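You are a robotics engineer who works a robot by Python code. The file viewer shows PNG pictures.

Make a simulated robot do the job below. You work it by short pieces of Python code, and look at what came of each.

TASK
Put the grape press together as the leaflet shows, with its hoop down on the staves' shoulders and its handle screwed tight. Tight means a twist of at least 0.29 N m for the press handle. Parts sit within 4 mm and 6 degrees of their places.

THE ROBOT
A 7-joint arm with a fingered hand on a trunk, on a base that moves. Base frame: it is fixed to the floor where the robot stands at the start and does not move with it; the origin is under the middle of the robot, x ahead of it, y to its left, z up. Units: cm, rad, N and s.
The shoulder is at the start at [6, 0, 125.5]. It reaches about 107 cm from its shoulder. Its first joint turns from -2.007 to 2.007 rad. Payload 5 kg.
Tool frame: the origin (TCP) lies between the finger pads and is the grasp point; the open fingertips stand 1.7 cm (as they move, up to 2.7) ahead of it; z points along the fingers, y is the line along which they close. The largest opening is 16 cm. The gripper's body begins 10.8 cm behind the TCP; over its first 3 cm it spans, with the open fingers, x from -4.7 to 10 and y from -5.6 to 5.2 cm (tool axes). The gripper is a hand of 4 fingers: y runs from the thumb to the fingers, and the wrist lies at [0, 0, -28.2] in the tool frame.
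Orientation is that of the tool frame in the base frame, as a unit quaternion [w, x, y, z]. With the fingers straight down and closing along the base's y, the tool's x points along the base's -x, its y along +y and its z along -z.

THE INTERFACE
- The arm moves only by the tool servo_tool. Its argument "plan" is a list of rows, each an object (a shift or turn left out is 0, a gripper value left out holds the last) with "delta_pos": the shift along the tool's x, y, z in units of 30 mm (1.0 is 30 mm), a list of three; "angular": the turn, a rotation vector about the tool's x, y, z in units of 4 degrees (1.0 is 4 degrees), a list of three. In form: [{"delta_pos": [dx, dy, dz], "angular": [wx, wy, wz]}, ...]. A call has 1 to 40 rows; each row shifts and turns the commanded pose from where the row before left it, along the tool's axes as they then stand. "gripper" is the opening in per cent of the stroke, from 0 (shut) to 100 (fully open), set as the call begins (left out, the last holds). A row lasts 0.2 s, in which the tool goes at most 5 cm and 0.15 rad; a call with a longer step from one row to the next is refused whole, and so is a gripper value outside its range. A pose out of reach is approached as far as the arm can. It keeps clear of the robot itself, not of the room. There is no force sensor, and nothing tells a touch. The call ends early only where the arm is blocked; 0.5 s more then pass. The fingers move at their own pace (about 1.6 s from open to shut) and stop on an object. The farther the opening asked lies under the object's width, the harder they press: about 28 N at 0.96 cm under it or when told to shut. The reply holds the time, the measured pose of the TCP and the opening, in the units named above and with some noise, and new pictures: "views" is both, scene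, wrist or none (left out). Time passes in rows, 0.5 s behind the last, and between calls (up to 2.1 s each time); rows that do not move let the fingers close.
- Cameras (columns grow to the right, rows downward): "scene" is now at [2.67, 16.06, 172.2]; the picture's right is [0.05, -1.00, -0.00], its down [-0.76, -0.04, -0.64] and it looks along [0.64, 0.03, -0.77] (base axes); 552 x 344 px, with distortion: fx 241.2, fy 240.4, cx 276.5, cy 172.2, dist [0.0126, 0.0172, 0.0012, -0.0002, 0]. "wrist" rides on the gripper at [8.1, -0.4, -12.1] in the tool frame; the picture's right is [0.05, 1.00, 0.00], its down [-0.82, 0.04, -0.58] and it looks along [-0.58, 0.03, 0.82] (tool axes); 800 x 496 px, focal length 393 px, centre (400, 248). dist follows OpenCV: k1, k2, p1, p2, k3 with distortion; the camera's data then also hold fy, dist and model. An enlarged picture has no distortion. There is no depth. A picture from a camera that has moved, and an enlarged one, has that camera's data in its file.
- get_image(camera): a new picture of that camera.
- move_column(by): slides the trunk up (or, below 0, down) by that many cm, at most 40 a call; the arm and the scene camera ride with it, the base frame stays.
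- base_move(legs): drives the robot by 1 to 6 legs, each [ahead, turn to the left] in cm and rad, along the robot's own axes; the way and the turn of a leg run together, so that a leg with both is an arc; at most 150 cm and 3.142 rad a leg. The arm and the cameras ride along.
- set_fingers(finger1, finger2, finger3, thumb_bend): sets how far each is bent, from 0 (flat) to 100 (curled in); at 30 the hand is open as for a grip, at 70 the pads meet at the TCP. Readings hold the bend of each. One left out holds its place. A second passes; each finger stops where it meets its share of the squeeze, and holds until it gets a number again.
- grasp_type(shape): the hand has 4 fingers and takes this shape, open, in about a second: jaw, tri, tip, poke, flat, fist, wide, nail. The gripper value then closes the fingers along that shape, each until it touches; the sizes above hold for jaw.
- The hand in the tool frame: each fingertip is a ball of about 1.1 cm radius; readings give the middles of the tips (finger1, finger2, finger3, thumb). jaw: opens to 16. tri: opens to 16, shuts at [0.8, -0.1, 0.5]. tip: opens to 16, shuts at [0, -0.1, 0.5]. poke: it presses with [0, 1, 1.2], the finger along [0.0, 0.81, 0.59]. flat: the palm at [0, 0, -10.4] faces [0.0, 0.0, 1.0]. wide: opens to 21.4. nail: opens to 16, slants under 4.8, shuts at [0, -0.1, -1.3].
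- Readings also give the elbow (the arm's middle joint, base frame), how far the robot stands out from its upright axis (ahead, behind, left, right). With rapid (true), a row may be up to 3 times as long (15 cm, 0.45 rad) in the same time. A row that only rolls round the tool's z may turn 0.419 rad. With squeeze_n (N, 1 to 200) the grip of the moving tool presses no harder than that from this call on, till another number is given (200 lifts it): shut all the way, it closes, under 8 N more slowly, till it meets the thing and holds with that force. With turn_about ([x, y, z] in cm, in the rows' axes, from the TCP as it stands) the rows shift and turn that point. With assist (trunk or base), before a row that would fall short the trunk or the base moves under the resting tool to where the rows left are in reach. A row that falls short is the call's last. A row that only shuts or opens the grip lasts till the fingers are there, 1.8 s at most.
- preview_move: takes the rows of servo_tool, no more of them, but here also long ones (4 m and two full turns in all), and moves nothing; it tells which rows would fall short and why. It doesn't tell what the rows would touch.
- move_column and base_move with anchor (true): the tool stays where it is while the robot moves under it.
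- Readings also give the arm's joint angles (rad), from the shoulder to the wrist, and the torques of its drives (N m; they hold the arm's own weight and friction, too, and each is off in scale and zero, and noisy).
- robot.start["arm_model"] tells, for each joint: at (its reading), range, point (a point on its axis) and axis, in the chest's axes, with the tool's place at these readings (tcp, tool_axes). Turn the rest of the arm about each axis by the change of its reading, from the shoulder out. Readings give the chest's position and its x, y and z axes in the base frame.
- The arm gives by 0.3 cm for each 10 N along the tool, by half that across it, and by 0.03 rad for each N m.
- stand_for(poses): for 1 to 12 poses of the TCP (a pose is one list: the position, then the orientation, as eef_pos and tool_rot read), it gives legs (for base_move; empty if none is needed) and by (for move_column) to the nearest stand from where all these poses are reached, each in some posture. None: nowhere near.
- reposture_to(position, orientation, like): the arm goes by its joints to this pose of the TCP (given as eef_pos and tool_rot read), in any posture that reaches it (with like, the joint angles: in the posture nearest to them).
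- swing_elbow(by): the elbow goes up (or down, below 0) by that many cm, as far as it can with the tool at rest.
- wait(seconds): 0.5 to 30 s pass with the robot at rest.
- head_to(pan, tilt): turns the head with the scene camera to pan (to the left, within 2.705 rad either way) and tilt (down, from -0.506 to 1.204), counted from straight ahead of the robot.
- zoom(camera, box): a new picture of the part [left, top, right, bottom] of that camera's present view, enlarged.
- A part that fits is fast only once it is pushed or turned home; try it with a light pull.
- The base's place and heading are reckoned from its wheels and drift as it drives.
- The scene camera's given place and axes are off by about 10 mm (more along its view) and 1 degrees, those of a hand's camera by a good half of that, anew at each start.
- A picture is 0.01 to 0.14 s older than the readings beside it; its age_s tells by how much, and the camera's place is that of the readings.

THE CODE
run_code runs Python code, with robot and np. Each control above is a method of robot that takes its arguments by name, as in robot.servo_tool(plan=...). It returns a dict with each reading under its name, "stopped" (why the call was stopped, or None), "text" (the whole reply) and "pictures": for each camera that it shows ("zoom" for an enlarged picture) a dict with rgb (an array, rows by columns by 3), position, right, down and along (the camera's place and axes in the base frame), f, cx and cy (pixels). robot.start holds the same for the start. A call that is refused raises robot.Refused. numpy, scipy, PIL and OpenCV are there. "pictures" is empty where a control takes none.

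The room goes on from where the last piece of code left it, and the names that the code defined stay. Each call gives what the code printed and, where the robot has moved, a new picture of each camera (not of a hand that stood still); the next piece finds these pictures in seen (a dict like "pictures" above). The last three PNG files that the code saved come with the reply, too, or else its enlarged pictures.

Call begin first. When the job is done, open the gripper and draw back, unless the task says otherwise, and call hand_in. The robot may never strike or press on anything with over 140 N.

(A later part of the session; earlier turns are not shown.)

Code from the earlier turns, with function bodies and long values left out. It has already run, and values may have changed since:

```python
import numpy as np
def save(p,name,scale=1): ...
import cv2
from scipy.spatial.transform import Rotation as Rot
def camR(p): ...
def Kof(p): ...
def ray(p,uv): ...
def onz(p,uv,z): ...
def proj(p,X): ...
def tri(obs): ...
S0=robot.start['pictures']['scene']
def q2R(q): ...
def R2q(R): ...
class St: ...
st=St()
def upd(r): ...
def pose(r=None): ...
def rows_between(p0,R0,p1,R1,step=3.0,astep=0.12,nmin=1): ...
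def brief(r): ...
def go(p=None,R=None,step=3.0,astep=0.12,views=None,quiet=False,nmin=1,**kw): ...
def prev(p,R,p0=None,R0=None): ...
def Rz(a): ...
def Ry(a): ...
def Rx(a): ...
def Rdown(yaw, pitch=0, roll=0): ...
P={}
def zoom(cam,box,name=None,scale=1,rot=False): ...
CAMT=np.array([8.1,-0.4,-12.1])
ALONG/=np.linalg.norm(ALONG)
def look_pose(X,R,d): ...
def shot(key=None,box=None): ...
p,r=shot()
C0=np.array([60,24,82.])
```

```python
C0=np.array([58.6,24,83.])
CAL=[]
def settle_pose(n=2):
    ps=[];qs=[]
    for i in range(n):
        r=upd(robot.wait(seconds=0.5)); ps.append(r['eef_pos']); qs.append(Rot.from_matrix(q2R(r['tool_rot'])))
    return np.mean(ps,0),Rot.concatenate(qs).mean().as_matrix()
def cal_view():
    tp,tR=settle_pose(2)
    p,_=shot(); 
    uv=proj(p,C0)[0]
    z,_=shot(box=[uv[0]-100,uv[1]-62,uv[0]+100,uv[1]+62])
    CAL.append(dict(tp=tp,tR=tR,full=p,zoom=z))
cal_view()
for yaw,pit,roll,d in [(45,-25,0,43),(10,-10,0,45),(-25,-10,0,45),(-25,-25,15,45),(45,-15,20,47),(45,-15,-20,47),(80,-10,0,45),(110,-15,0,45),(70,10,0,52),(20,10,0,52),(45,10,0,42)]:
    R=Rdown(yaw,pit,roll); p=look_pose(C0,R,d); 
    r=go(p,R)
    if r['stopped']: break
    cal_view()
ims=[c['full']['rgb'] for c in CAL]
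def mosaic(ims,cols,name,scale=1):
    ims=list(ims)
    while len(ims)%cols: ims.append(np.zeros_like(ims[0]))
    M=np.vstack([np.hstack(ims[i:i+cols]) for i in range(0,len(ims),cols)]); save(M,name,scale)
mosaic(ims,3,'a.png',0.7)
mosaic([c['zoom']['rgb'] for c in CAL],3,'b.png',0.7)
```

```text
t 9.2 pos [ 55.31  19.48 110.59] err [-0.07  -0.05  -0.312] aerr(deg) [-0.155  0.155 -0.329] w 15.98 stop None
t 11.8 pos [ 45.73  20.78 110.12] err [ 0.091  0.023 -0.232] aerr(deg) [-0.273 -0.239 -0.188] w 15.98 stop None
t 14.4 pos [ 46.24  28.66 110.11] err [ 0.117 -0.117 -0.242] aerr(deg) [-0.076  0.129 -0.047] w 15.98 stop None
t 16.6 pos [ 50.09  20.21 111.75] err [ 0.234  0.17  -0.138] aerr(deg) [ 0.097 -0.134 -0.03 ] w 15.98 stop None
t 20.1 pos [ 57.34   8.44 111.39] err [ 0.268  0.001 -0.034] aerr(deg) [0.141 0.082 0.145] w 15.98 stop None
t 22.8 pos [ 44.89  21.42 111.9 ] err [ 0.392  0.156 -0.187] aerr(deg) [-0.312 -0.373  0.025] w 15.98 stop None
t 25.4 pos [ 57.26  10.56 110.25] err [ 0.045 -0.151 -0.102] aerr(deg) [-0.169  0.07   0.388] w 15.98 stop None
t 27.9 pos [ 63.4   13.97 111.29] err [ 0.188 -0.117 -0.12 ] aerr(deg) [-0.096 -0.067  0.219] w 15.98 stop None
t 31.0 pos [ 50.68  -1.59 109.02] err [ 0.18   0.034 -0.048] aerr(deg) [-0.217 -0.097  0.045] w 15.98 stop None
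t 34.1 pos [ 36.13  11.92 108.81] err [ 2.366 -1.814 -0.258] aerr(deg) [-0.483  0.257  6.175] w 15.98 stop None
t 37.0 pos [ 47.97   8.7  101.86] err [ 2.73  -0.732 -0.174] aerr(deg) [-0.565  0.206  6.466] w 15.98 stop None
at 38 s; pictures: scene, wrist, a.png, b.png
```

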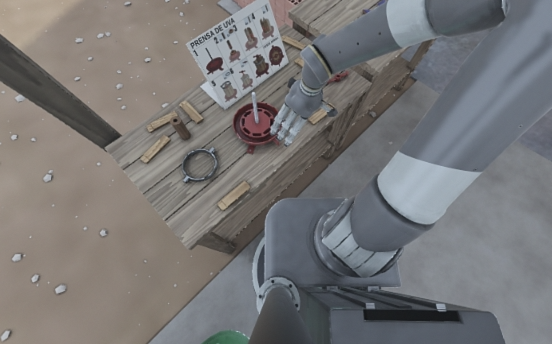

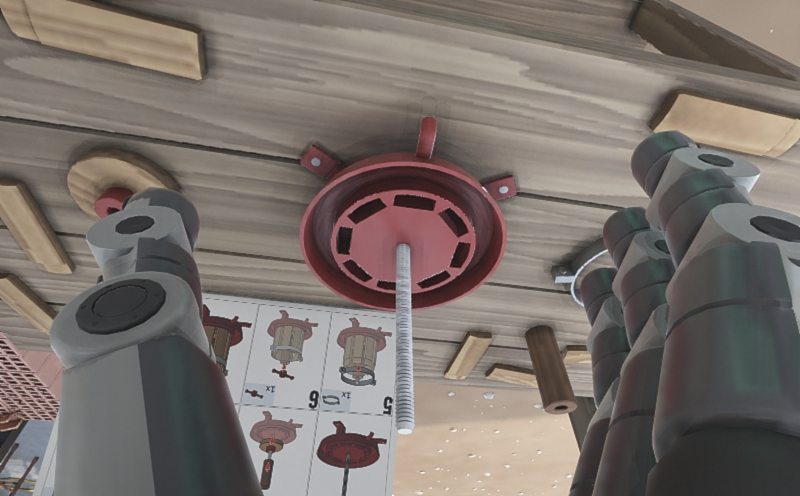

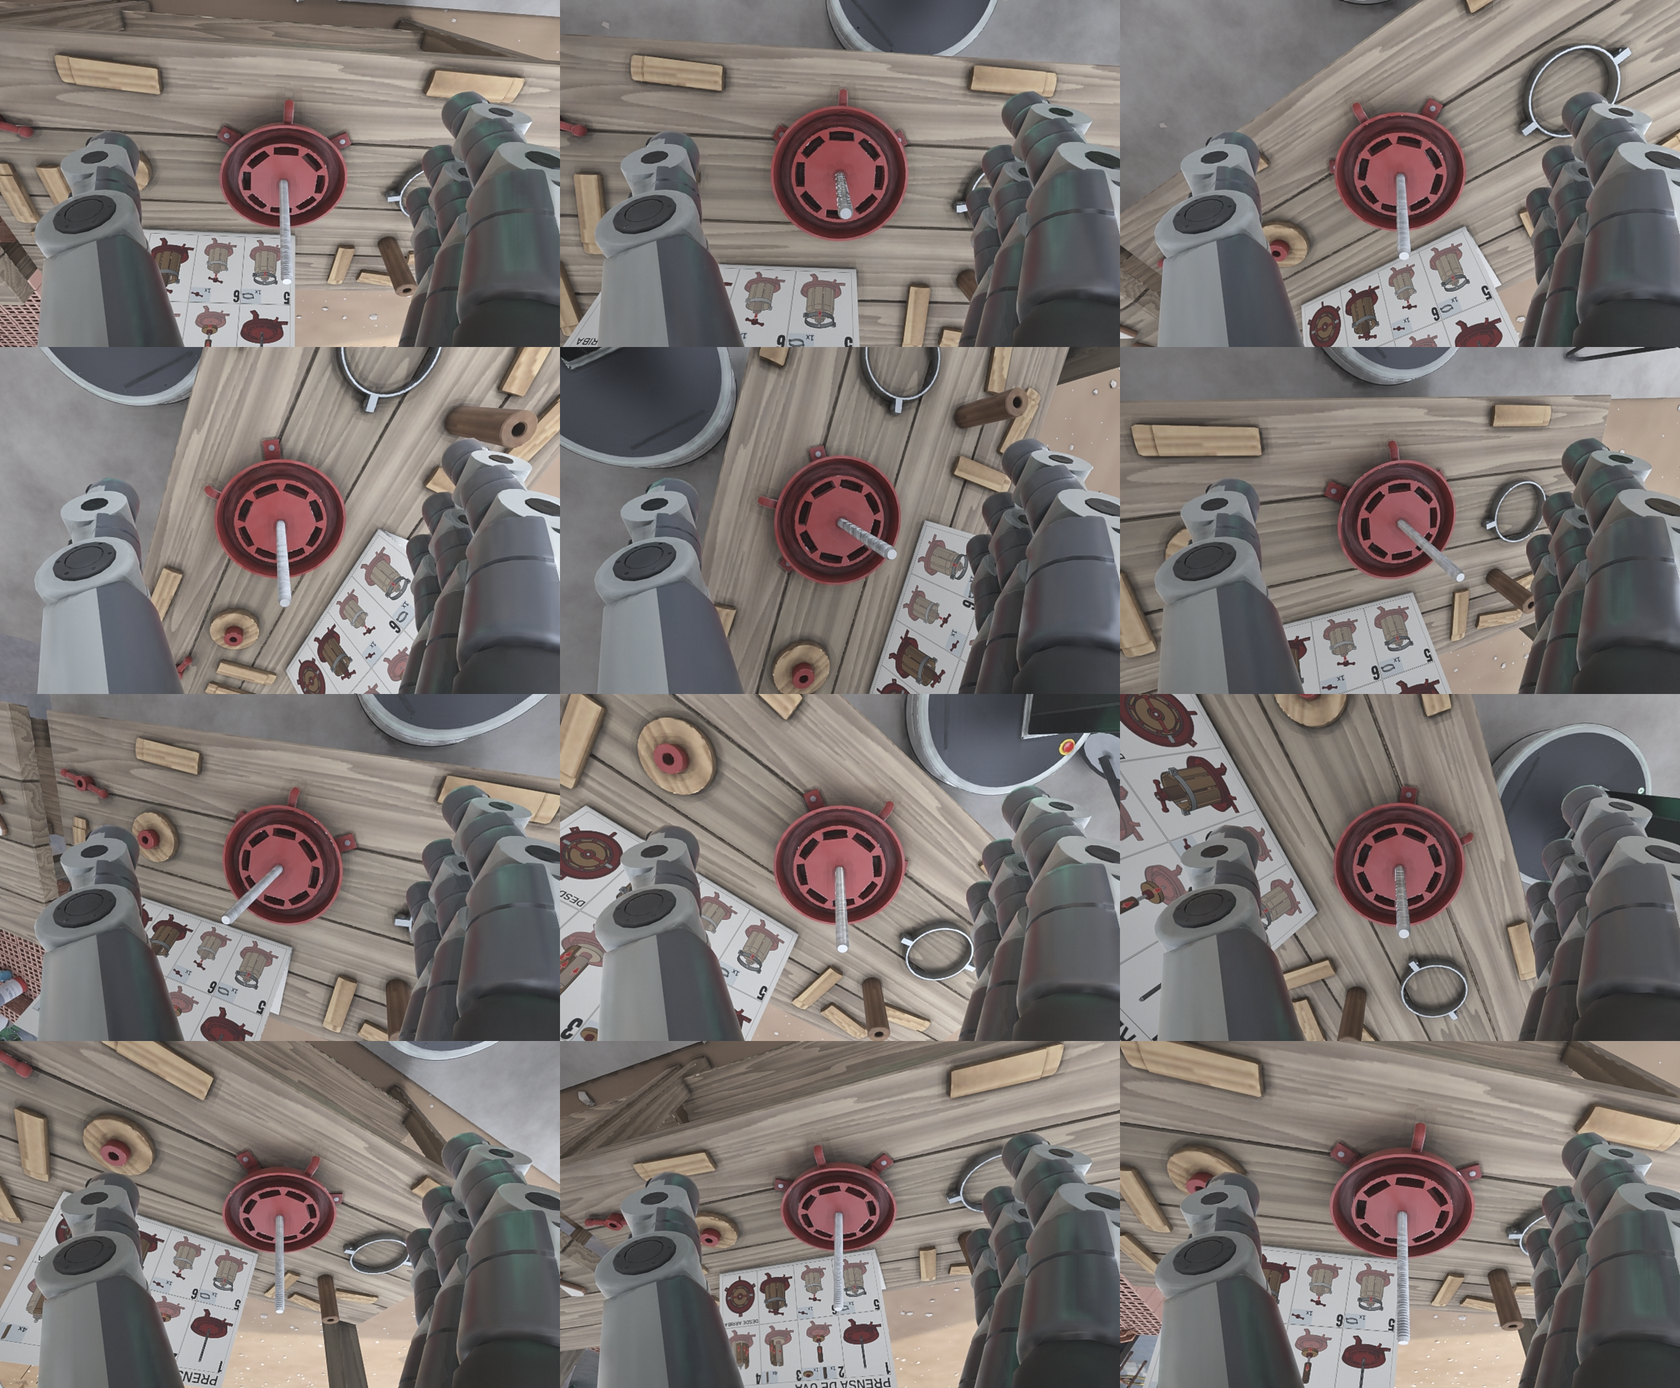

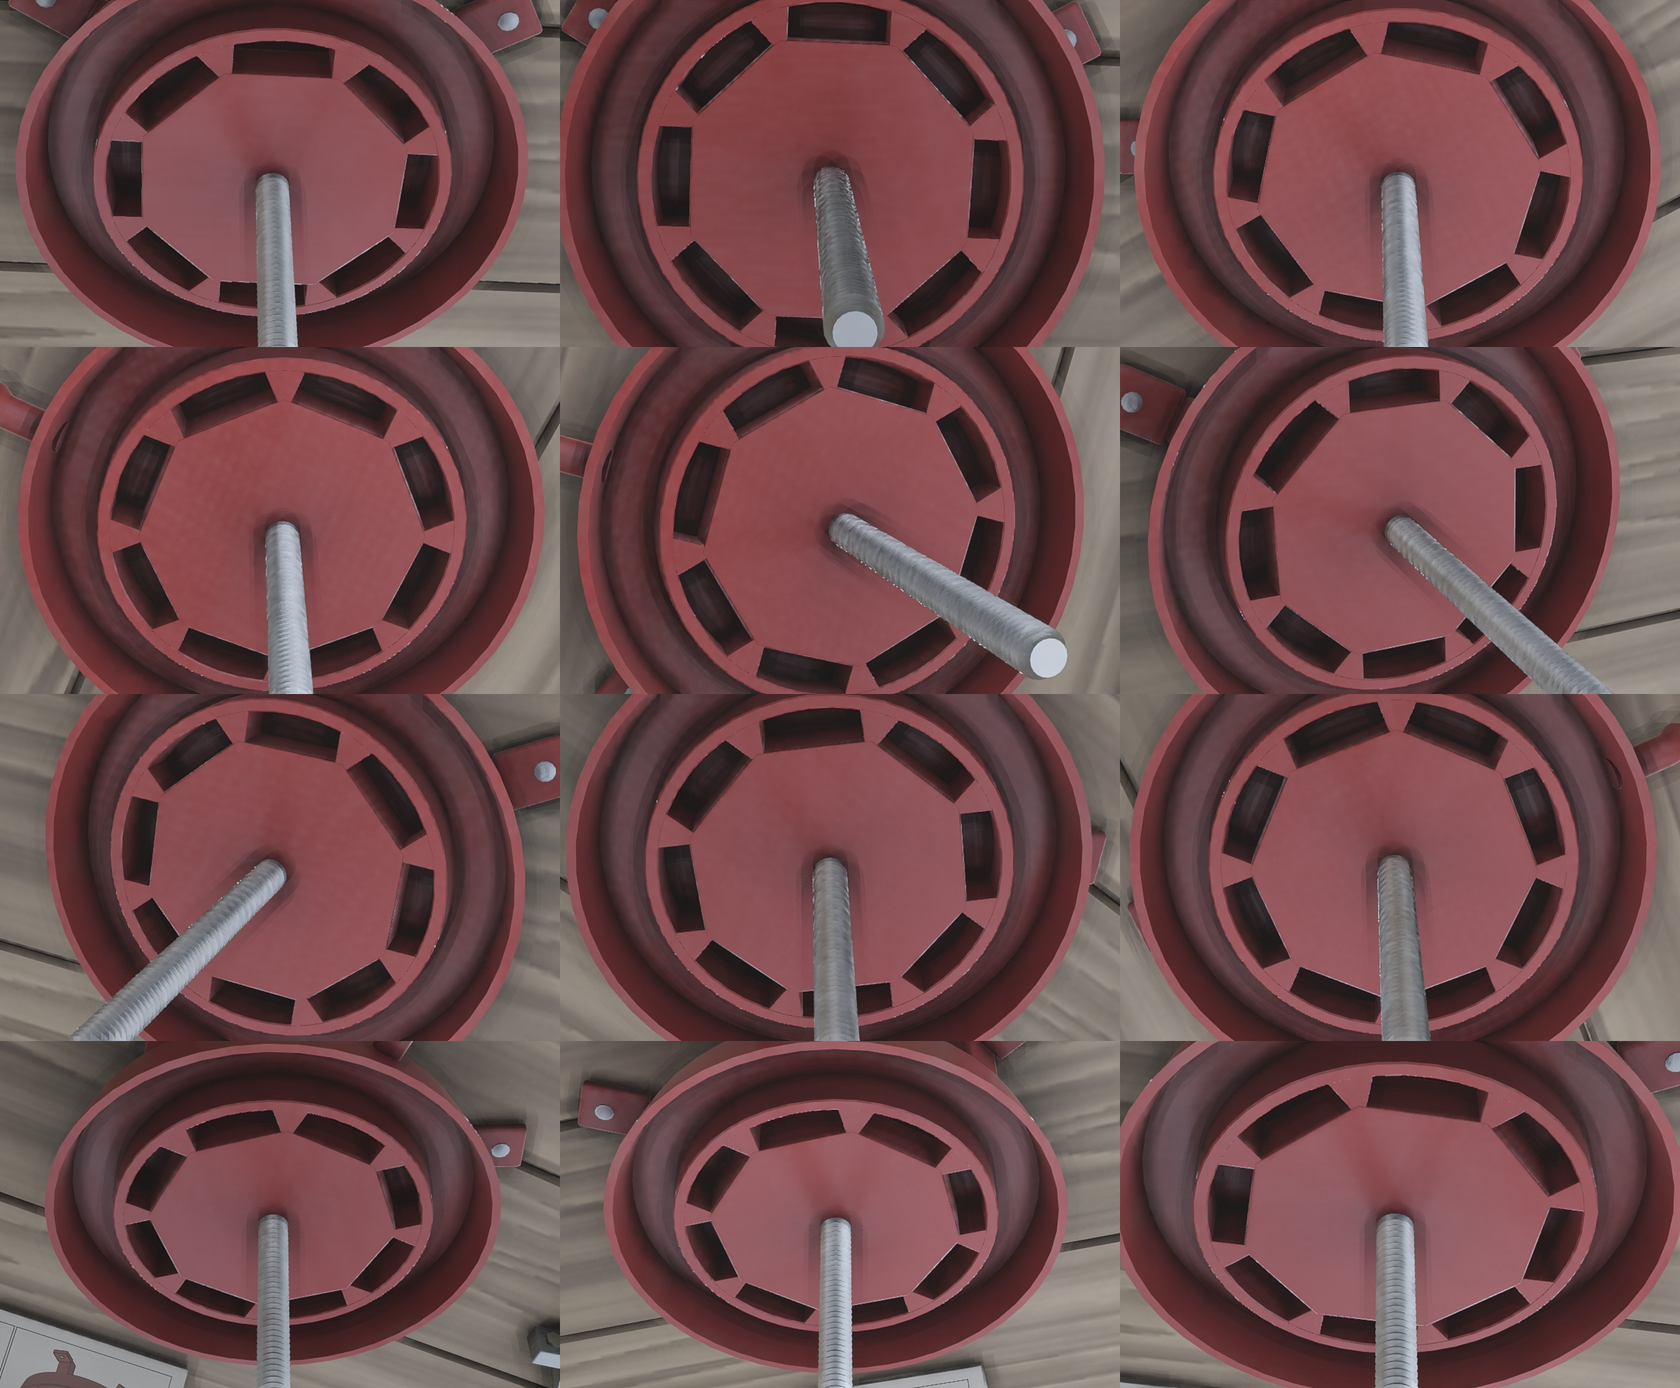

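```python
print(st.last['text'])
for i in range(5):
    r=upd(robot.servo_tool(plan=[{'delta_pos':[0,0,0]}])); print(r['eef_pos'],r['tool_rot'],r['joint angles'])
print(r.keys())
for c in CAL:
    p=c['full']; Rc=camR(p)
    print(c['tR'].T@(p['position']-c['tp']), np.degrees(Rot.from_matrix(c['tR'].T@Rc).as_rotvec()), c['zoom']['f'],c['zoom']['cx'],c['zoom']['cy'], np.degrees(Rot.from_matrix(Rc.T@camR(c['zoom'])).as_rotvec()), c['zoom']['position']-p['position'])
```

```text
t: 38.0
eef_pos: [48.01, 8.69, 101.87]
tool_rot: [0.077, -0.432, 0.898, 0.034]
width: 15.98
shape: jaw
bend: [30.0, 30.0, 30.0, 30.0]
fingertips: [[3.01, 9.03, 0.59], [0.01, 9.0, 0.59], [-3.01, 9.1, 0.66], [0.02, -9.19, 0.27]]
joint angles: [0.75, 0.513, 0.997, 2.285, -0.829, 0.607, -1.887]
joint torques: [1.07, -13.58, 5.79, -7.71, 0.03, -0.15, 0.15]
elbow: [23.72, -12.04, 158.2]
trunk travel left (down, up): [-86.4, 12.6]
robot x, y, heading: [0.17, 0.27, -0.004]
stands out: [57.4, 30.2, 34.5, 34.5]
chest position: [-0.07, 0.07, 125.52]
chest axes: [[1.0, 0.0, 0.0], [0.0, 1.0, 0.0], [0.0, 0.0, 1.0]]
head pan, tilt: [0.0, 1.199]
[48.01, 8.69, 101.86] [0.077, -0.432, 0.898, 0.034] [0.75, 0.513, 0.997, 2.285, -0.829, 0.607, -1.887]
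[48.01, 8.69, 101.87] [0.077, -0.432, 0.898, 0.034] [0.75, 0.513, 0.997, 2.285, -0.829, 0.607, -1.887]
[48.0, 8.69, 101.86] [0.077, -0.432, 0.898, 0.034] [0.75, 0.513, 0.997, 2.285, -0.829, 0.607, -1.887]
[48.01, 8.69, 101.86] [0.077, -0.432, 0.898, 0.034] [0.75, 0.513, 0.997, 2.285, -0.829, 0.607, -1.887]
[48.01, 8.69, 101.86] [0.077, -0.432, 0.898, 0.034] [0.75, 0.513, 0.997, 2.285, -0.829, 0.607, -1.887]
dict_keys(['stopped', 'text', 't', 'eef_pos', 'tool_rot', 'width', 'shape', 'bend', 'fingertips', 'joint angles', 'joint torques', 'elbow', "joints allow a turn about the tool's z of", 'trunk travel left (down, up)', 'robot x, y, heading', 'stands out', 'chest position', 'chest axes', 'head pan, tilt', 'pictures'])
[  8.027  -0.501 -12.12 ] [-28.143 -26.746  84.206] 1571.9 369.2 212.4 [-0.  0.  0.] [0. 0. 0.]
[  8.153  -0.579 -11.998] [-28.241 -26.761  84.142] 1571.9 388.0 246.4 [-0.  0. -0.] [0. 0. 0.]
[  8.109  -0.424 -12.025] [-28.202 -26.772  83.988] 1571.9 395.2 246.4 [0. 0. 0.] [0. 0. 0.]
[  8.109  -0.393 -12.274] [-28.248 -26.601  83.965] 1571.9 400.4 249.6 [ 0.  0. -0.] [0. 0. 0.]
[  8.263  -0.675 -12.13 ] [-28.296 -26.723  84.02 ] 1571.9 400.4 250.4 [ 0.  0. -0.] [0. 0. 0.]
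[  8.246  -0.444 -12.061] [-28.24  -26.682  83.953] 1571.9 395.2 246.4 [0. 0. 0.] [0. 0. 0.]
[  8.272  -0.331 -12.075] [-28.113 -26.667  84.121] 1571.9 392.8 251.2 [ 0. -0. -0.] [0. 0. 0.]
[  7.959  -0.634 -12.032] [-28.138 -26.555  83.971] 1571.9 388.8 238.0 [ 0. -0. -0.] [0. 0. 0.]
[  7.898  -0.412 -12.099] [-28.131 -26.673  84.178] 1571.9 395.2 242.0 [-0.  0. -0.] [0. 0. 0.]
[  8.232  -0.362 -12.077] [-28.13  -26.829  84.054] 1571.9 393.2 242.4 [0. 0. 0.] [0. 0. 0.]
[  8.03   -0.344 -12.17 ] [-28.193 -26.761  84.145] 1571.9 401.6 265.2 [0. 0. 0.] [0. 0. 0.]
[  7.999  -0.363 -12.029] [-28.021 -26.52   83.992] 1571.9 380.4 263.2 [ 0. -0.  0.] [0. 0. 0.]
at 40 s; pictures: scene, wrist
```

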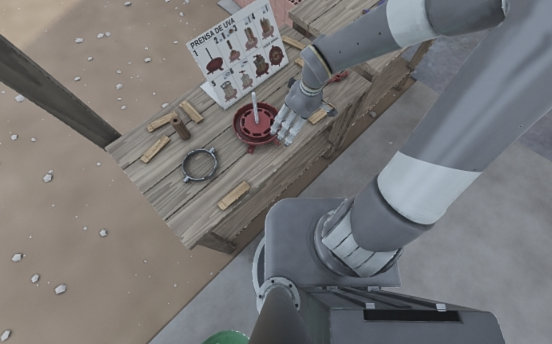

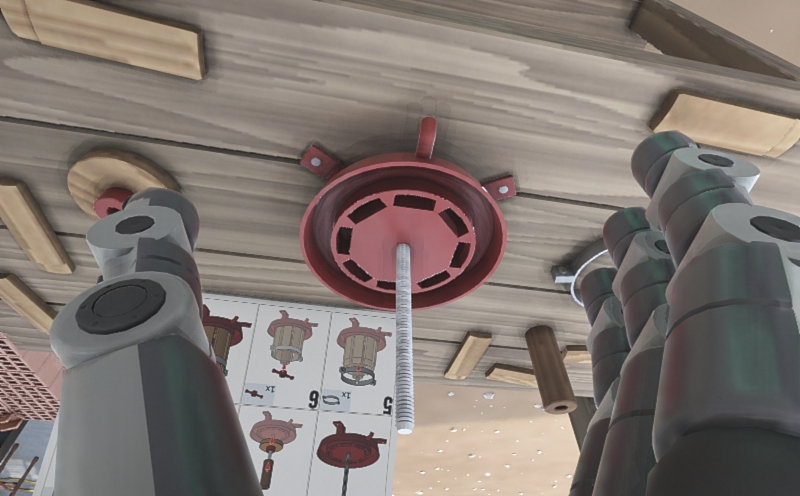

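```python
from scipy.optimize import least_squares
from scipy import ndimage as ndi
def rectify(p,center,z,half,ppc=40,yaw=0,half2=None):
    half2=half2 or half
    n=int(2*half*ppc); m=int(2*half2*ppc)
    u=(np.arange(n)+0.5)/ppc-half; v=(np.arange(m)+0.5)/ppc-half2
    U,V=np.meshgrid(u,v); R=Rz(yaw)
    X=np.array([center[0],center[1],z])+U.reshape(-1,1)*R[:,0]-V.reshape(-1,1)*R[:,1]
    uv=proj(p,X).astype(np.float32)-PXO
    return cv2.remap(p['rgb'],uv[:,0].reshape(m,n),uv[:,1].reshape(m,n),cv2.INTER_LINEAR)
PXO=0.5
ims=[rectify(c['zoom'],(58.6,24),82.6,8,30,-45) for c in CAL]
mosaic(ims,4,'a.png',0.9)
# spindle top in full views
for c in CAL:
    p=c['full']; uv=proj(p,[58,23.7,102])[0]; print(uv)
ims=[]
for c in CAL:
    p=c['full']; uv=proj(p,[58,23.7,102])[0].astype(int); 
    ims.append(cv2.resize(cv2.getRectSubPix(p['rgb'],(60,60),(float(uv[0]),float(uv[1]))),(300,300),interpolation=cv2.INTER_CUBIC))
mosaic(ims,4,'b.png')
```

```text
[413.799 398.068]
[414.991 293.306]
[401.28  357.389]
[395.087 357.322]
[464.407 290.667]
[489.426 321.071]
[325.167 315.64 ]
[413.988 362.431]
[415.576 345.282]
[404.875 385.019]
[396.634 379.485]
[408.097 430.604]
at 40 s; pictures: a.png, b.png
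```

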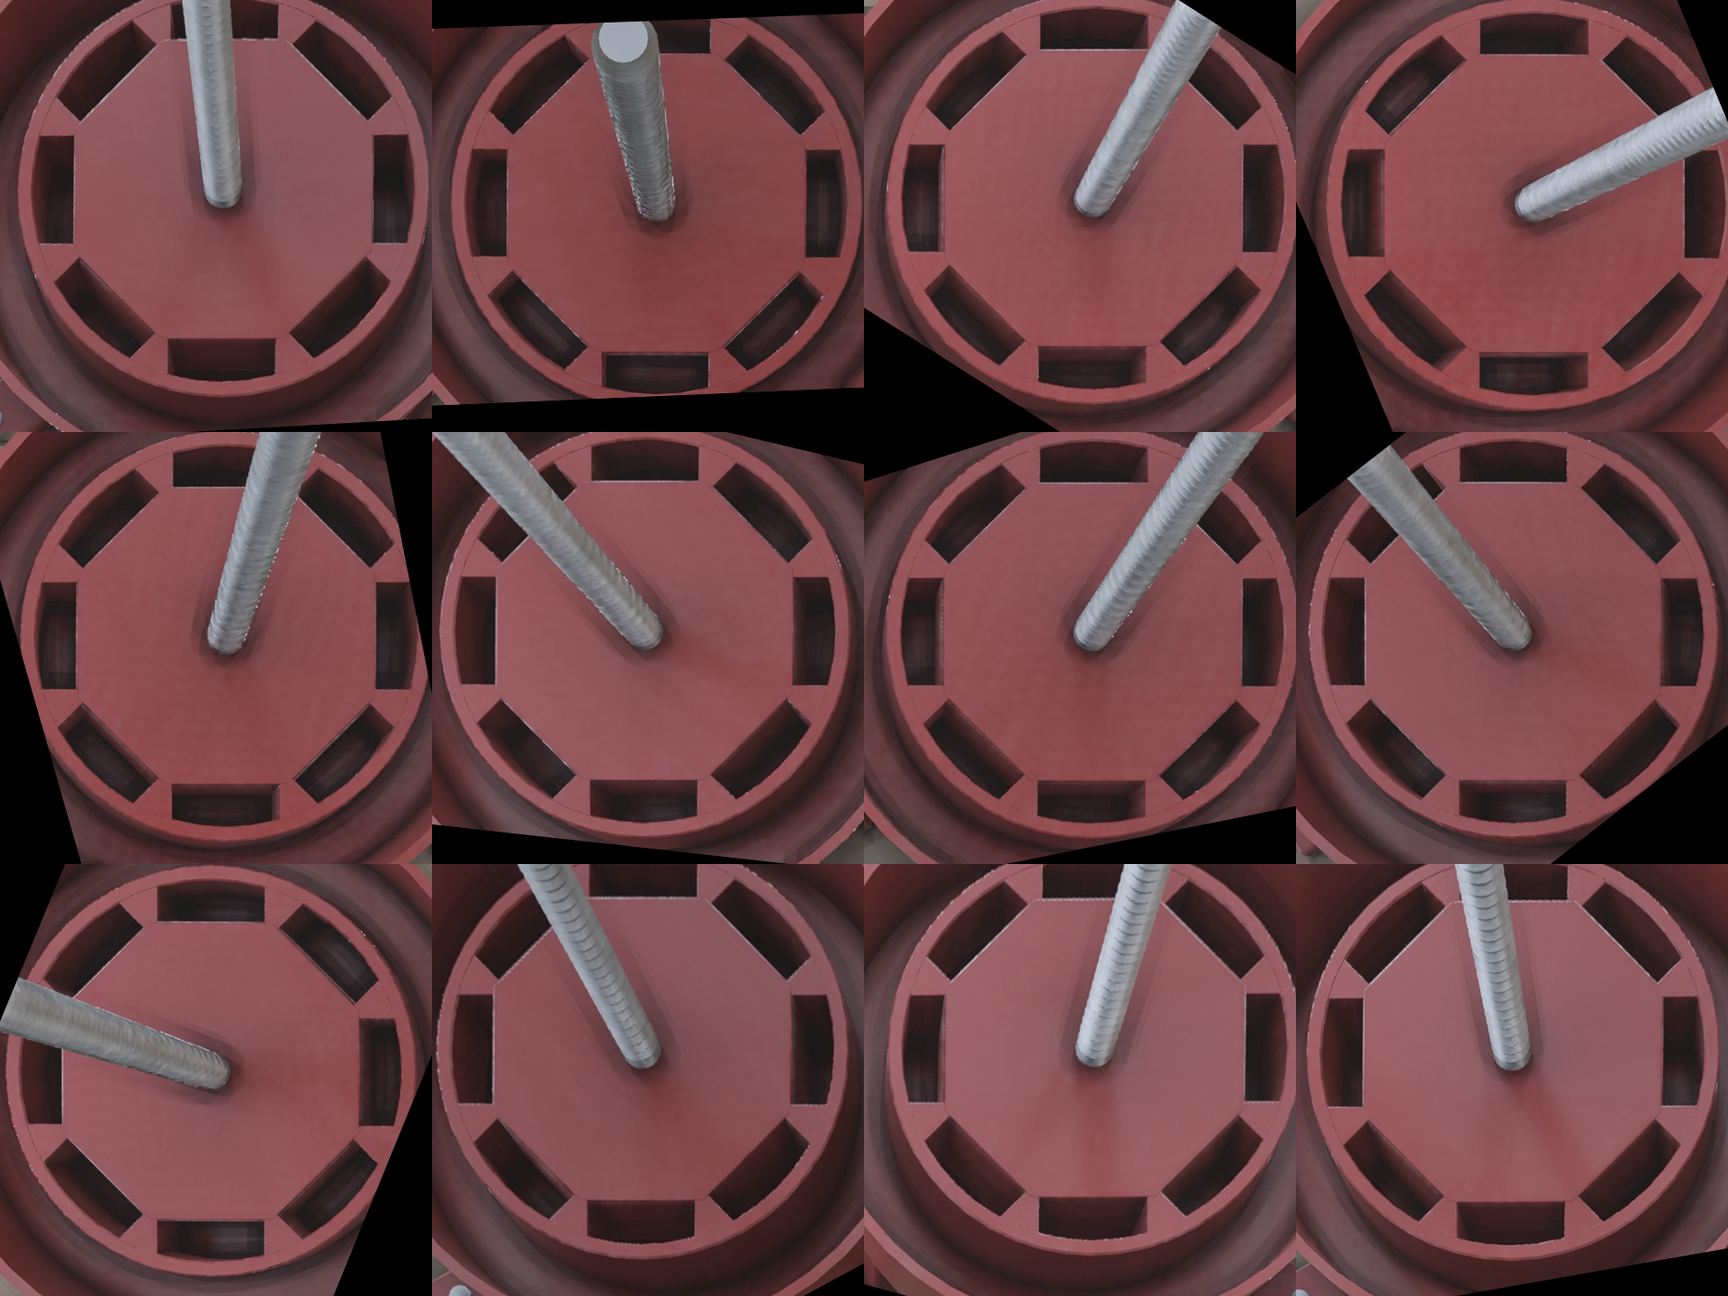

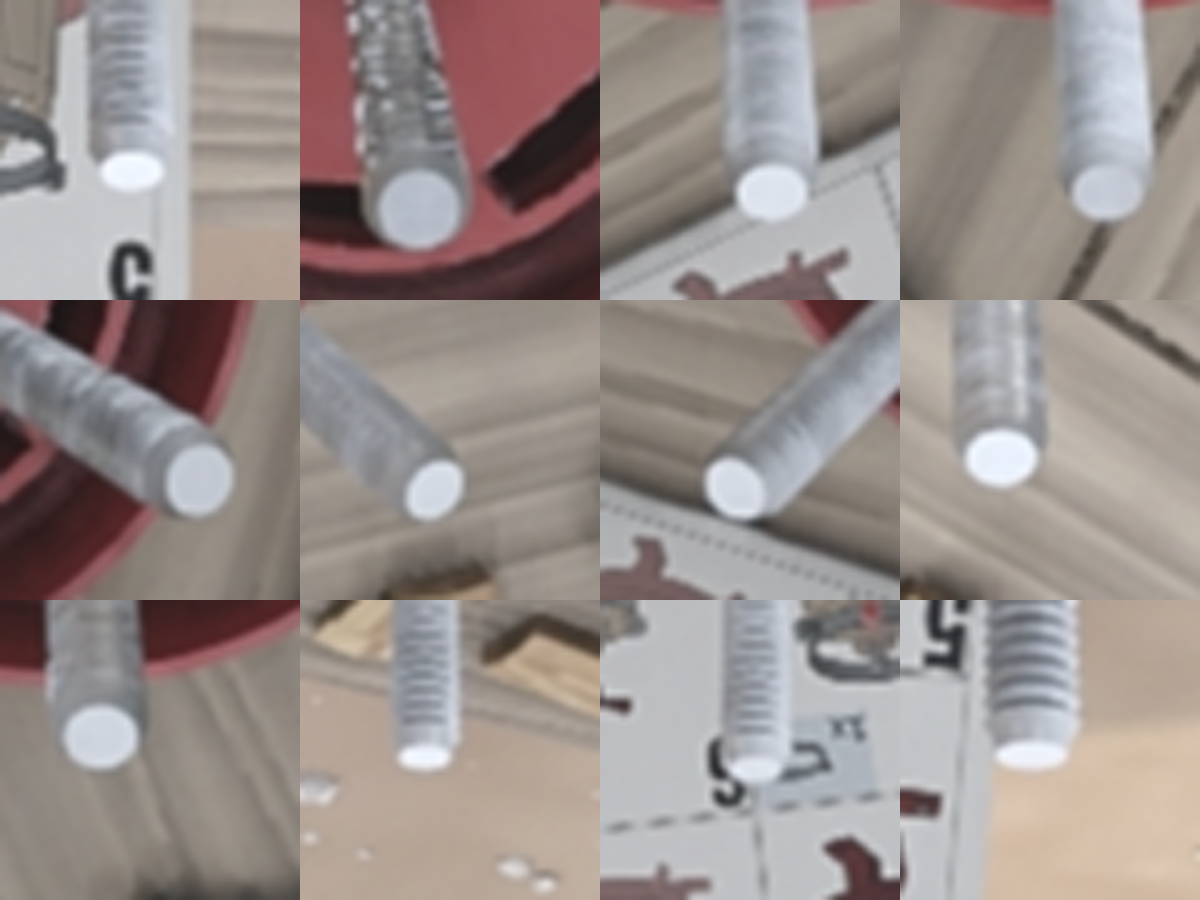

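```python
tiles=[(132,171),(119,208),(171,193),(206,193),(199,180),(134,190),(135,188),(101,159),(100,137),(124,157),(155,168),(132,155)]
for c,t in zip(CAL,tiles):
    uv=proj(c['full'],[58,23.7,102])[0].astype(int); c['top']=uv+0.5+(np.array(t)-150)/5
def slot_model(cx,cy,z,yaw,a,hw,ro,n=7):
    pts=[];nr=[]
    for k in range(8):
        R=Rz(yaw+45*k)
        for s in np.linspace(-0.8,0.8,n):
            pts.append(R@[a,s*hw,0]); nr.append(R@[1,0,0])
            y=s*hw; x=np.sqrt(ro**2-y*y); pts.append(R@[x,y,0]); nr.append(R@[-x/ro,-y/ro,0])
        for s in (0.3,0.5,0.7):
            x=a+s*(np.sqrt(ro**2-hw**2)-a)
            pts.append(R@[x,hw,0]); nr.append(R@[0,-1,0]); pts.append(R@[x,-hw,0]); nr.append(R@[0,1,0])
    return np.array(pts)+[cx,cy,z],np.array(nr)   # normals point into the slot
def samp(img,uv): return ndi.map_coordinates(img,[uv[...,1]-0.5,uv[...,0]-0.5],order=1,cval=np.nan)
def find_edges(p,X,N,rng=0.25,img=None,sign=-1,thr=10):
    if img is None: img=ndi.gaussian_filter(p['rgb'][...,0].astype(float)-0.5*p['rgb'][...,1],0.7)
    s=np.linspace(-rng,rng,41)
    uv=proj(p,(X[:,None,:]+s[None,:,None]*N[:,None,:]).reshape(-1,3)).reshape(len(X),-1,2)
    v=samp(img,uv); g=sign*np.gradient(v,axis=1); g=ndi.gaussian_filter1d(np.nan_to_num(g),1.0,axis=1)
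    i=np.clip(g.argmax(1),1,39); ar=np.arange(len(X)); g0,g1,g2=g[ar,i-1],g[ar,i],g[ar,i+1]
    d=np.clip(0.5*(g0-g2)/(g0-2*g1+g2-1e-9),-1,1); so=s[i]+d*(s[1]-s[0])
    con=sign*(v[ar,np.clip(i+6,0,40)]-v[ar,np.clip(i-6,0,40)])
    ok=(con>thr)&(i>1)&(i<39)&np.isfinite(v).all(1)
    return proj(p,X+so[:,None]*N),ok,so
def fit_view(p,m,iters=((0.9,),(0.4,),(0.2,))):
    m=np.array(m,float)
    # coarse search
    img=ndi.gaussian_filter(p['rgb'][...,0].astype(float)-0.5*p['rgb'][...,1],2)
    X,N=slot_model(*m); best=None
    for dx in np.arange(-1.5,1.51,0.1):
        for dy in np.arange(-1.5,1.51,0.1):
            d=np.array([dx,dy,0]); sc=np.nansum(samp(img,proj(p,X+d-0.12*N))-samp(img,proj(p,X+d+0.12*N)))
            if best is None or sc>best[0]: best=(sc,dx,dy)
    m[0]+=best[1];m[1]+=best[2]
    X,N=slot_model(*m); uv,ok,so=find_edges(p,X,N,0.25)
    return uv,ok
m0=[58.6,24,82.6,45,5.53,2.0,7.1]
for c in CAL: c['uv'],c['ok']=fit_view(c['zoom'],m0); print(c['ok'].sum(),end=' ')
def corr(p,x):
    q=dict(p); R=camR(p); q['position']=p['position']+R@x[:3]; R2=R@Rot.from_rotvec(x[3:6]).as_matrix()
    q['right'],q['down'],q['along']=R2.T; return q
def edge_res(p,uv,X,N):
    a=proj(p,X); T=np.cross(N,[0,0,1.]); t=proj(p,X+0.05*T)-a; t/=np.linalg.norm(t,axis=1)[:,None]
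    return (uv-a)[:,0]*t[:,1]-(uv-a)[:,1]*t[:,0]
# SIFT tracks
FM=np.ones((496,800),np.uint8)*255
cv2.fillPoly(FM,[np.array([[40,496],[40,320],[80,210],[130,178],[205,185],[215,330],[275,496]]),np.array([[555,496],[572,270],[600,200],[622,125],[700,122],[800,190],[800,496]])],0)
sift=cv2.SIFT_create(contrastThreshold=0.015)
F=[sift.detectAndCompute(cv2.cvtColor(c['full']['rgb'],cv2.COLOR_RGB2GRAY),FM) for c in CAL]
M=[]
bf=cv2.BFMatcher()
for i in range(12):
    for j in range(i+1,12):
        for a,b in bf.knnMatch(F[i][1],F[j][1],k=2):
            if a.distance<0.6*b.distance:
                u=np.array(F[i][0][a.queryIdx].pt)+0.25;v=np.array(F[j][0][a.trainIdx].pt)+0.25
                X,e=tri([(CAL[i]['full'],u),(CAL[j]['full'],v)])
                if e[0]<0.7 and 74<X[2]<110: M.append((i,j,u,v,X))
print(len(M))
```

```text
154 140 153 154 149 153 151 154 154 154 153 152 8307
at 40 s; pictures: none, as the robot has not moved
```

```python
MI=np.array([m[0] for m in M]);MJ=np.array([m[1] for m in M])
MU=np.array([np.r_[(m[2]-[400,248])/393,1] for m in M]);MV=np.array([np.r_[(m[3]-[400,248])/393,1] for m in M])
TC_p=np.mean([c['tR'].T@(c['full']['position']-c['tp']) for c in CAL],0)
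TC_R=Rot.from_matrix([c['tR'].T@camR(c['full']) for c in CAL]).mean().as_matrix()
def from_tool(p,tp,tR):
    q=dict(p); q['position']=tp+tR@TC_p; q['right'],q['down'],q['along']=(tR@TC_R).T; return q
def res(x,mode,parts=False):
    m=x[6:13]; X,N=slot_model(*m); out=[];o2=[];fs=[]
    for c in CAL:
        z,f=c['zoom'],c['full']
        if mode: z,f=from_tool(z,c['tp'],c['tR']),from_tool(f,c['tp'],c['tR'])
        z,f=corr(z,x),corr(f,x); fs.append(f)
        out.append(edge_res(z,c['uv'],X,N)[c['ok']]/4*1.0)
        o2.append((proj(f,[m[0],m[1],x[13]])[0]-c['top'])*3)
    Rs=np.array([camR(f) for f in fs]);Ps=np.array([f['position'] for f in fs])
    a=np.einsum('nij,nj->ni',Rs[MI],MU);b=np.einsum('nij,nj->ni',Rs[MJ],MV);t=Ps[MJ]-Ps[MI]
    n=np.cross(t,a);n/=np.linalg.norm(n,axis=1)[:,None]
    e=(n*b).sum(1)/np.linalg.norm(b,axis=1)*393*0.5
    if parts: return out,o2,e
    return np.concatenate(out+o2+[e])
sol={}
for mode in (0,1):
    x0=np.r_[np.zeros(6),m0,102]
    s=least_squares(res,x0,args=(mode,),loss='soft_l1',f_scale=0.3); sol[mode]=s.x
    o,o2,e=res(s.x,mode,True)
    print(mode,s.cost,s.x[:3],np.degrees(s.x[3:6]),s.x[6:]); print([round(float(np.median(abs(a))*4),2) for a in o]); print(np.array(o2).T/3); print(np.median(abs(e))*2)
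print(TC_p)
```

```text
0 874.2711633849474 [-0.355  0.099 -0.58 ] [0.232 0.44  0.557] [ 58.903  23.964  83.479  44.334   5.476   1.968   6.994 102.047]
[2.15, 3.33, 0.65, 2.49, 1.27, 1.56, 1.04, 2.71, 0.97, 0.39, 0.77, 2.02]
[[ 0.172  1.749 -0.574 -0.343  0.006 -1.457  0.006  0.944 -0.581 -0.541 -0.976 -1.5  ]
 [-0.493 -0.353  0.034 -2.308  1.323  0.27   0.312  0.585 -0.321 -0.379  0.091  0.371]]
0.5607550245846571
1 1019.5637239725302 [-0.379  0.128 -0.43 ] [0.22  0.454 0.863] [ 58.941  23.966  83.516  44.028   5.459   1.963   6.974 102.025]
[1.57, 2.27, 0.55, 4.59, 2.1, 1.55, 4.16, 1.07, 2.01, 1.44, 3.93, 1.31]
[[-0.7   -0.323  0.689  2.704 -1.225  0.178  1.275 -0.556 -0.347  0.291  0.24   1.071]
 [ 0.665 -1.332  0.082 -0.001  0.355 -1.328 -1.371  0.412  1.126 -0.829  1.783 -0.994]]
0.6635330087240682
[  8.108  -0.455 -12.091]
at 40 s; pictures: none, as the robot has not moved
```

```python
def res2(x,parts=False):
    m=x[6:13]; X,N=slot_model(*m); out=[];o2=[];fs=[];pr=[]
    for i,c in enumerate(CAL):
        d=x[14+6*i:20+6*i]
        def mv(p):
            q=corr(p,x); q['position']=q['position']+d[:3]; q['right'],q['down'],q['along']=(Rot.from_rotvec(d[3:]).as_matrix()@camR(q)).T; return q
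        z,f=mv(c['zoom']),mv(c['full']); fs.append(f)
        out.append(edge_res(z,c['uv'],X,N)[c['ok']]/1.0*0.5)
        o2.append((proj(f,[m[0],m[1],x[13]])[0]-c['top'])*3)
        t=corr(from_tool(c['full'],c['tp'],c['tR']),x)
        pr.append(np.r_[d[:3]/0.1,d[3:]/0.002,(f['position']-t['position'])/0.1,Rot.from_matrix(camR(f)@camR(t).T).as_rotvec()/0.002])
    Rs=np.array([camR(f) for f in fs]);Ps=np.array([f['position'] for f in fs])
    a=np.einsum('nij,nj->ni',Rs[MI],MU);b=np.einsum('nij,nj->ni',Rs[MJ],MV);t=Ps[MJ]-Ps[MI]
    n=np.cross(t,a);n/=np.linalg.norm(n,axis=1)[:,None]
    e=(n*b).sum(1)/np.linalg.norm(b,axis=1)*393*1.0
    if parts: return out,o2,e,np.array(pr),fs
    r=np.concatenate(out+o2+[e]); r=np.sign(r)*np.sqrt(np.log1p((r/0.7)**2))*0.7
    return np.concatenate([r]+pr)
s=least_squares(res2,np.r_[sol[0],np.zeros(72)],x_scale='jac',max_nfev=30); x=s.x
o,o2,e,pr,fs=res2(x,True)
print(s.cost,x[:3],np.degrees(x[3:6]),x[6:14]); print([round(float(np.median(abs(a))*2),2) for a in o]); print(np.array(o2).T/3); print(np.median(abs(e)))
sc=np.array([.1,.1,.1,.115,.115,.115]*2); print(pr*sc); print((pr*sc).std(0))
cov=np.linalg.inv(s.jac.T@s.jac); print(np.sqrt(np.diag(cov))[:14])
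XW=x[:6].copy(); PM=x[6:14].copy(); XALL=x.copy()
```

```text
872.565172284699 [-0.374  0.139 -0.299] [0.242 0.434 0.807] [ 58.95   23.944  83.523  44.094   5.439   1.955   6.948 101.992]
[0.4, 0.45, 0.34, 0.32, 0.29, 0.31, 0.3, 0.29, 0.29, 0.33, 0.37, 0.4]
[[-0.1    0.077  0.166  0.309  0.099 -0.045  0.171 -0.072  0.043  0.151  0.092  0.024]
 [ 0.069  0.211 -0.028 -0.093  0.254 -0.108  0.255 -0.101  0.043 -0.06   0.18  -0.044]]
0.1580306154815849
[[-0.056 -0.018  0.021  0.029  0.035  0.021  0.032  0.007  0.051  0.025  0.027 -0.133]
 [-0.058  0.075 -0.039 -0.058  0.055  0.06  -0.028 -0.07  -0.103 -0.012 -0.011 -0.034]
 [ 0.029 -0.012  0.081 -0.02   0.057 -0.001  0.011  0.017  0.017 -0.047 -0.026  0.053]
 [-0.035  0.038 -0.141  0.001 -0.043 -0.024  0.02   0.08   0.039  0.084 -0.078  0.085]
 [ 0.154  0.028 -0.016  0.03   0.07  -0.057 -0.075 -0.111  0.031  0.029 -0.048 -0.068]
 [ 0.041  0.005 -0.044 -0.017 -0.021 -0.035 -0.073 -0.079 -0.032  0.067 -0.051  0.045]
 [ 0.061 -0.017 -0.02  -0.048 -0.031  0.118 -0.141 -0.061 -0.034 -0.094 -0.024  0.052]
 [-0.092 -0.036  0.091  0.044  0.024 -0.052  0.108  0.069  0.007 -0.05   0.088  0.064]
 [ 0.075 -0.079  0.065 -0.022  0.008  0.013 -0.036  0.098  0.018 -0.064 -0.022 -0.095]
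 [ 0.101  0.078 -0.03  -0.055  0.004  0.064 -0.028 -0.003 -0.065 -0.031 -0.112  0.009]
 [-0.012 -0.091  0.     0.048 -0.04   0.005 -0.005  0.038  0.09   0.082 -0.079 -0.091]
 [ 0.003 -0.053  0.027  0.072 -0.07  -0.08   0.006  0.098 -0.015 -0.112  0.022  0.015]]
[0.07  0.052 0.061 0.042 0.043 0.055 0.06  0.07  0.051 0.064 0.052 0.07 ]
[0.043 0.047 0.355 0.001 0.001 0.001 0.038 0.039 0.092 0.085 0.04  0.014 0.05  0.175]
at 40 s; pictures: none, as the robot has not moved
```

```python
Xs=np.array([tri([(fs[i],u),(fs[j],v)])[0] for i,j,u,v,_ in M])
h,b=np.histogram(Xs[:,2],bins=np.arange(76,82,0.1)); print(list(zip(np.round(b,1),h)))
sel=abs(Xs[:,2]-b[h.argmax()]-0.05)<0.35
A=np.c_[Xs[sel,0]-59,Xs[sel,1]-24,np.ones(sel.sum())]; print(np.linalg.lstsq(A,Xs[sel,2],rcond=None)[0])
ZT=float(np.median(Xs[sel,2])); print(ZT)
def rect_masked(p,center,z,half,ppc,yaw,half2):
    im=rectify(p,center,z,half,ppc,yaw,half2).astype(float)
    q=dict(p); q['rgb']=FM; m=rectify(q,center,z,half,ppc,yaw,half2)>250
    im[~m]=np.nan; return im
st_=np.array([rect_masked(f,(64,29),ZT+0.5,62,12,-45,42) for f in fs])
import warnings; warnings.filterwarnings('ignore')
top=np.nan_to_num(np.nanmedian(st_,0)).astype(np.uint8); save(top,'a.png')
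```

```text
[(np.float64(76.0), np.int64(2)), (np.float64(76.1), np.int64(3)), (np.float64(76.2), np.int64(6)), (np.float64(76.3), np.int64(5)), (np.float64(76.4), np.int64(6)), (np.float64(76.5), np.int64(4)), (np.float64(76.6), np.int64(3)), (np.float64(76.7), np.int64(7)), (np.float64(76.8), np.int64(8)), (np.float64(76.9), np.int64(9)), (np.float64(77.0), np.int64(17)), (np.float64(77.1), np.int64(15)), (np.float64(77.2), np.int64(25)), (np.float64(77.3), np.int64(40)), (np.float64(77.4), np.int64(47)), (np.float64(77.5), np.int64(58)), (np.float64(77.6), np.int64(123)), (np.float64(77.7), np.int64(269)), (np.float64(77.8), np.int64(860)), (np.float64(77.9), np.int64(2224)), (np.float64(78.0), np.int64(677)), (np.float64(78.1), np.int64(231)), (np.float64(78.2), np.int64(108)), (np.float64(78.3), np.int64(63)), (np.float64(78.4), np.int64(47)), (np.float64(78.5), np.int64(48)), (np.float64(78.6), np.int64(33)), (np.float64(78.7), np.int64(41)), (np.float64(78.8), np.int64(27)), (np.float64(78.9), np.int64(42)), (np.float64(79.0), np.int64(34)), (np.float64(79.1), np.int64(73)), (np.float64(79.2), np.int64(87)), (np.float64(79.3), np.int64(101)), (np.float64(79.4), np.int64(53)), (np.float64(79.5), np.int64(40)), (np.float64(79.6), np.int64(39)), (np.float64(79.7), np.int64(33)), (np.float64(79.8), np.int64(40)), (np.float64(79.9), np.int64(30)), (np.float64(80.0), np.int64(32)), (np.float64(80.1), np.int64(24)), (np.float64(80.2), np.int64(24)), (np.float64(80.3), np.int64(31)), (np.float64(80.4), np.int64(35)), (np.float64(80.5), np.int64(11)), (np.float64(80.6), np.int64(8)), (np.float64(80.7), np.int64(24)), (np.float64(80.8), np.int64(21)), (np.float64(80.9), np.int64(20)), (np.float64(81.0), np.int64(31)), (np.float64(81.1), np.int64(21)), (np.float64(81.2), np.int64(11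)), (np.float64(81.3), np.int64(28)), (np.float64(81.4), np.int64(21)), (np.float64(81.5), np.int64(16)), (np.float64(81.6), np.int64(31)), (np.float64(81.7), np.int64(44)), (np.float64(81.8), np.int64(23))]
[ 0.     0.    77.947]
77.9423657115998
at 40 s; pictures: a.png
```

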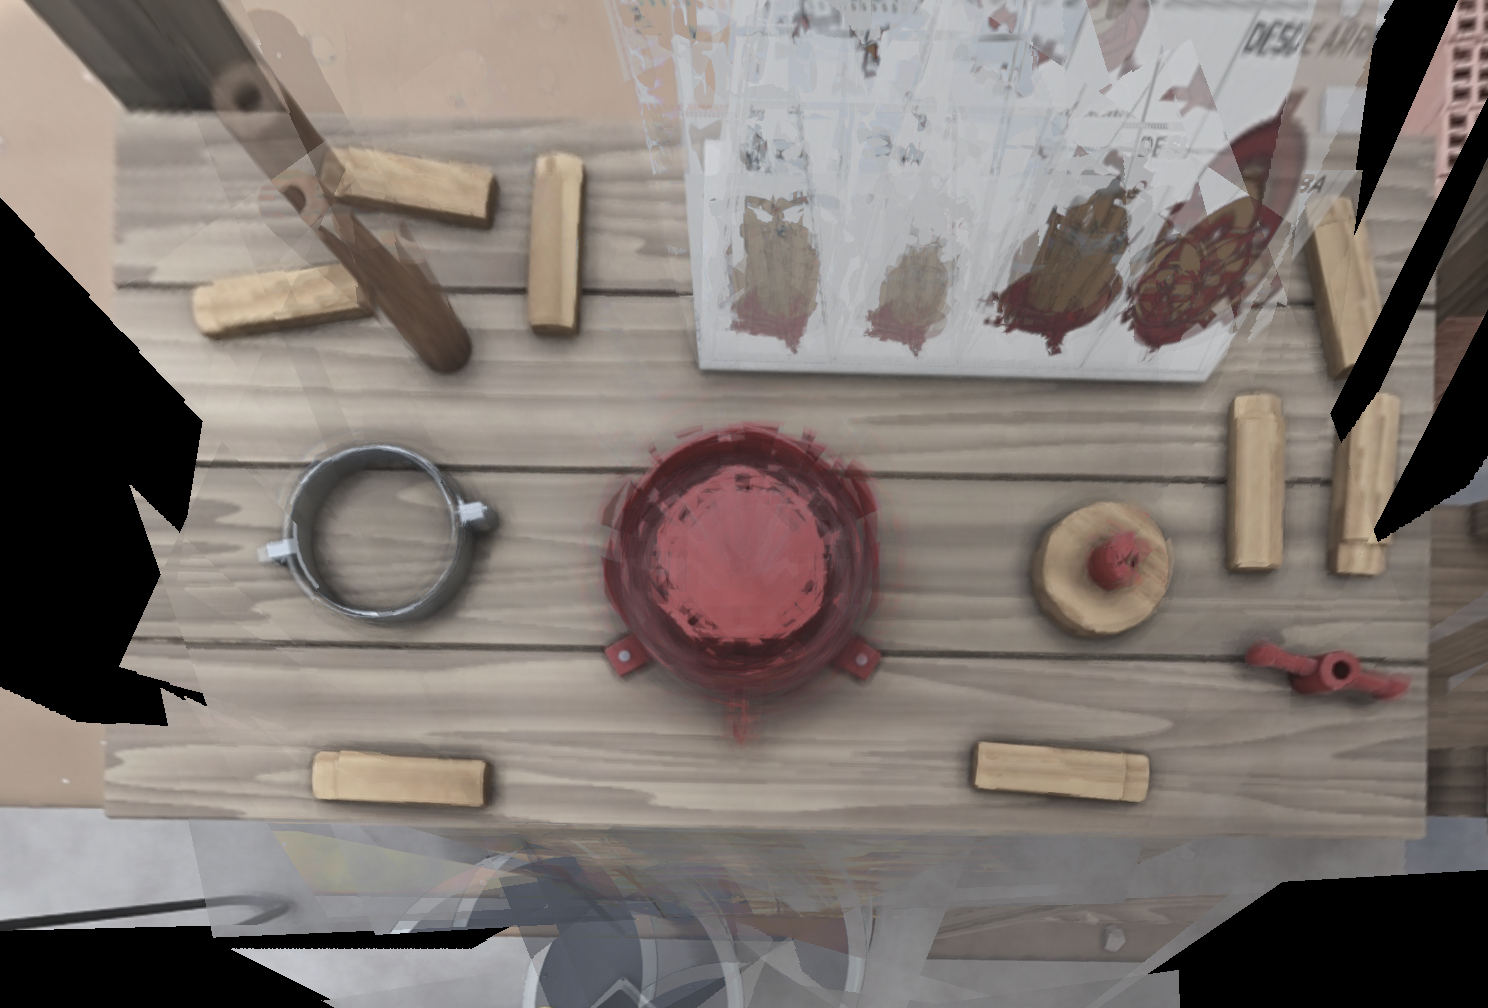

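```python
def go(p=None,R=None,step=3.0,astep=0.12,views=None,quiet=False,nmin=1,strict=True,**kw):
    p=st.p.copy() if p is None else np.array(p,float); R=st.R.copy() if R is None else np.array(R,float)
    rows=rows_between(st.p,st.R,p,R,step,astep,nmin)
    while rows:
        chunk,rows=rows[:40],rows[40:]
        a=dict(kw)
        if views and not rows: a['views']=views
        r=upd(robot.servo_tool(plan=chunk,**a))
        if r['stopped']:
            print('STOPPED',r['stopped']); print(r['text']); st.p,st.R=pose(r)
            if strict: raise RuntimeError('stopped')
            return r
    st.p,st.R=p,R
    if not quiet: brief(r)
    mp,mR=pose(r)
    if strict and (np.linalg.norm(mp-p)>0.8 or Rot.from_matrix(mR@R.T).magnitude()>0.03):
        print(r['text']); st.p,st.R=mp,mR; raise RuntimeError('fell short')
    return r
st.p,st.R=pose()
go([45,0,112],Rdown(45,0))
r=prev([42,-5,115],Rdown(-28,-50))
go([42,-5,115],Rdown(-28,-50))
r=upd(robot.head_to(pan=-0.45,tilt=0.9))
```

```text
t 41.0 pos [ 45.13   0.22 112.01] err [0.13 0.22 0.01] aerr(deg) [0.361 0.026 0.028] w 15.98 stop None
every row is in reach
fingertips at the last pose, as now bent (base frame): [[44.2, 4.1, 116.9], [45.9, 3.2, 114.6], [47.6, 2.3, 112.3], [37.5, -12.9, 114.7]]
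t 44.0 pos [ 41.93  -5.03 115.05] err [-0.07 -0.03  0.05] aerr(deg) [ 0.355  0.188 -0.116] w 15.98 stop None
at 45 s; pictures: scene, wrist
```

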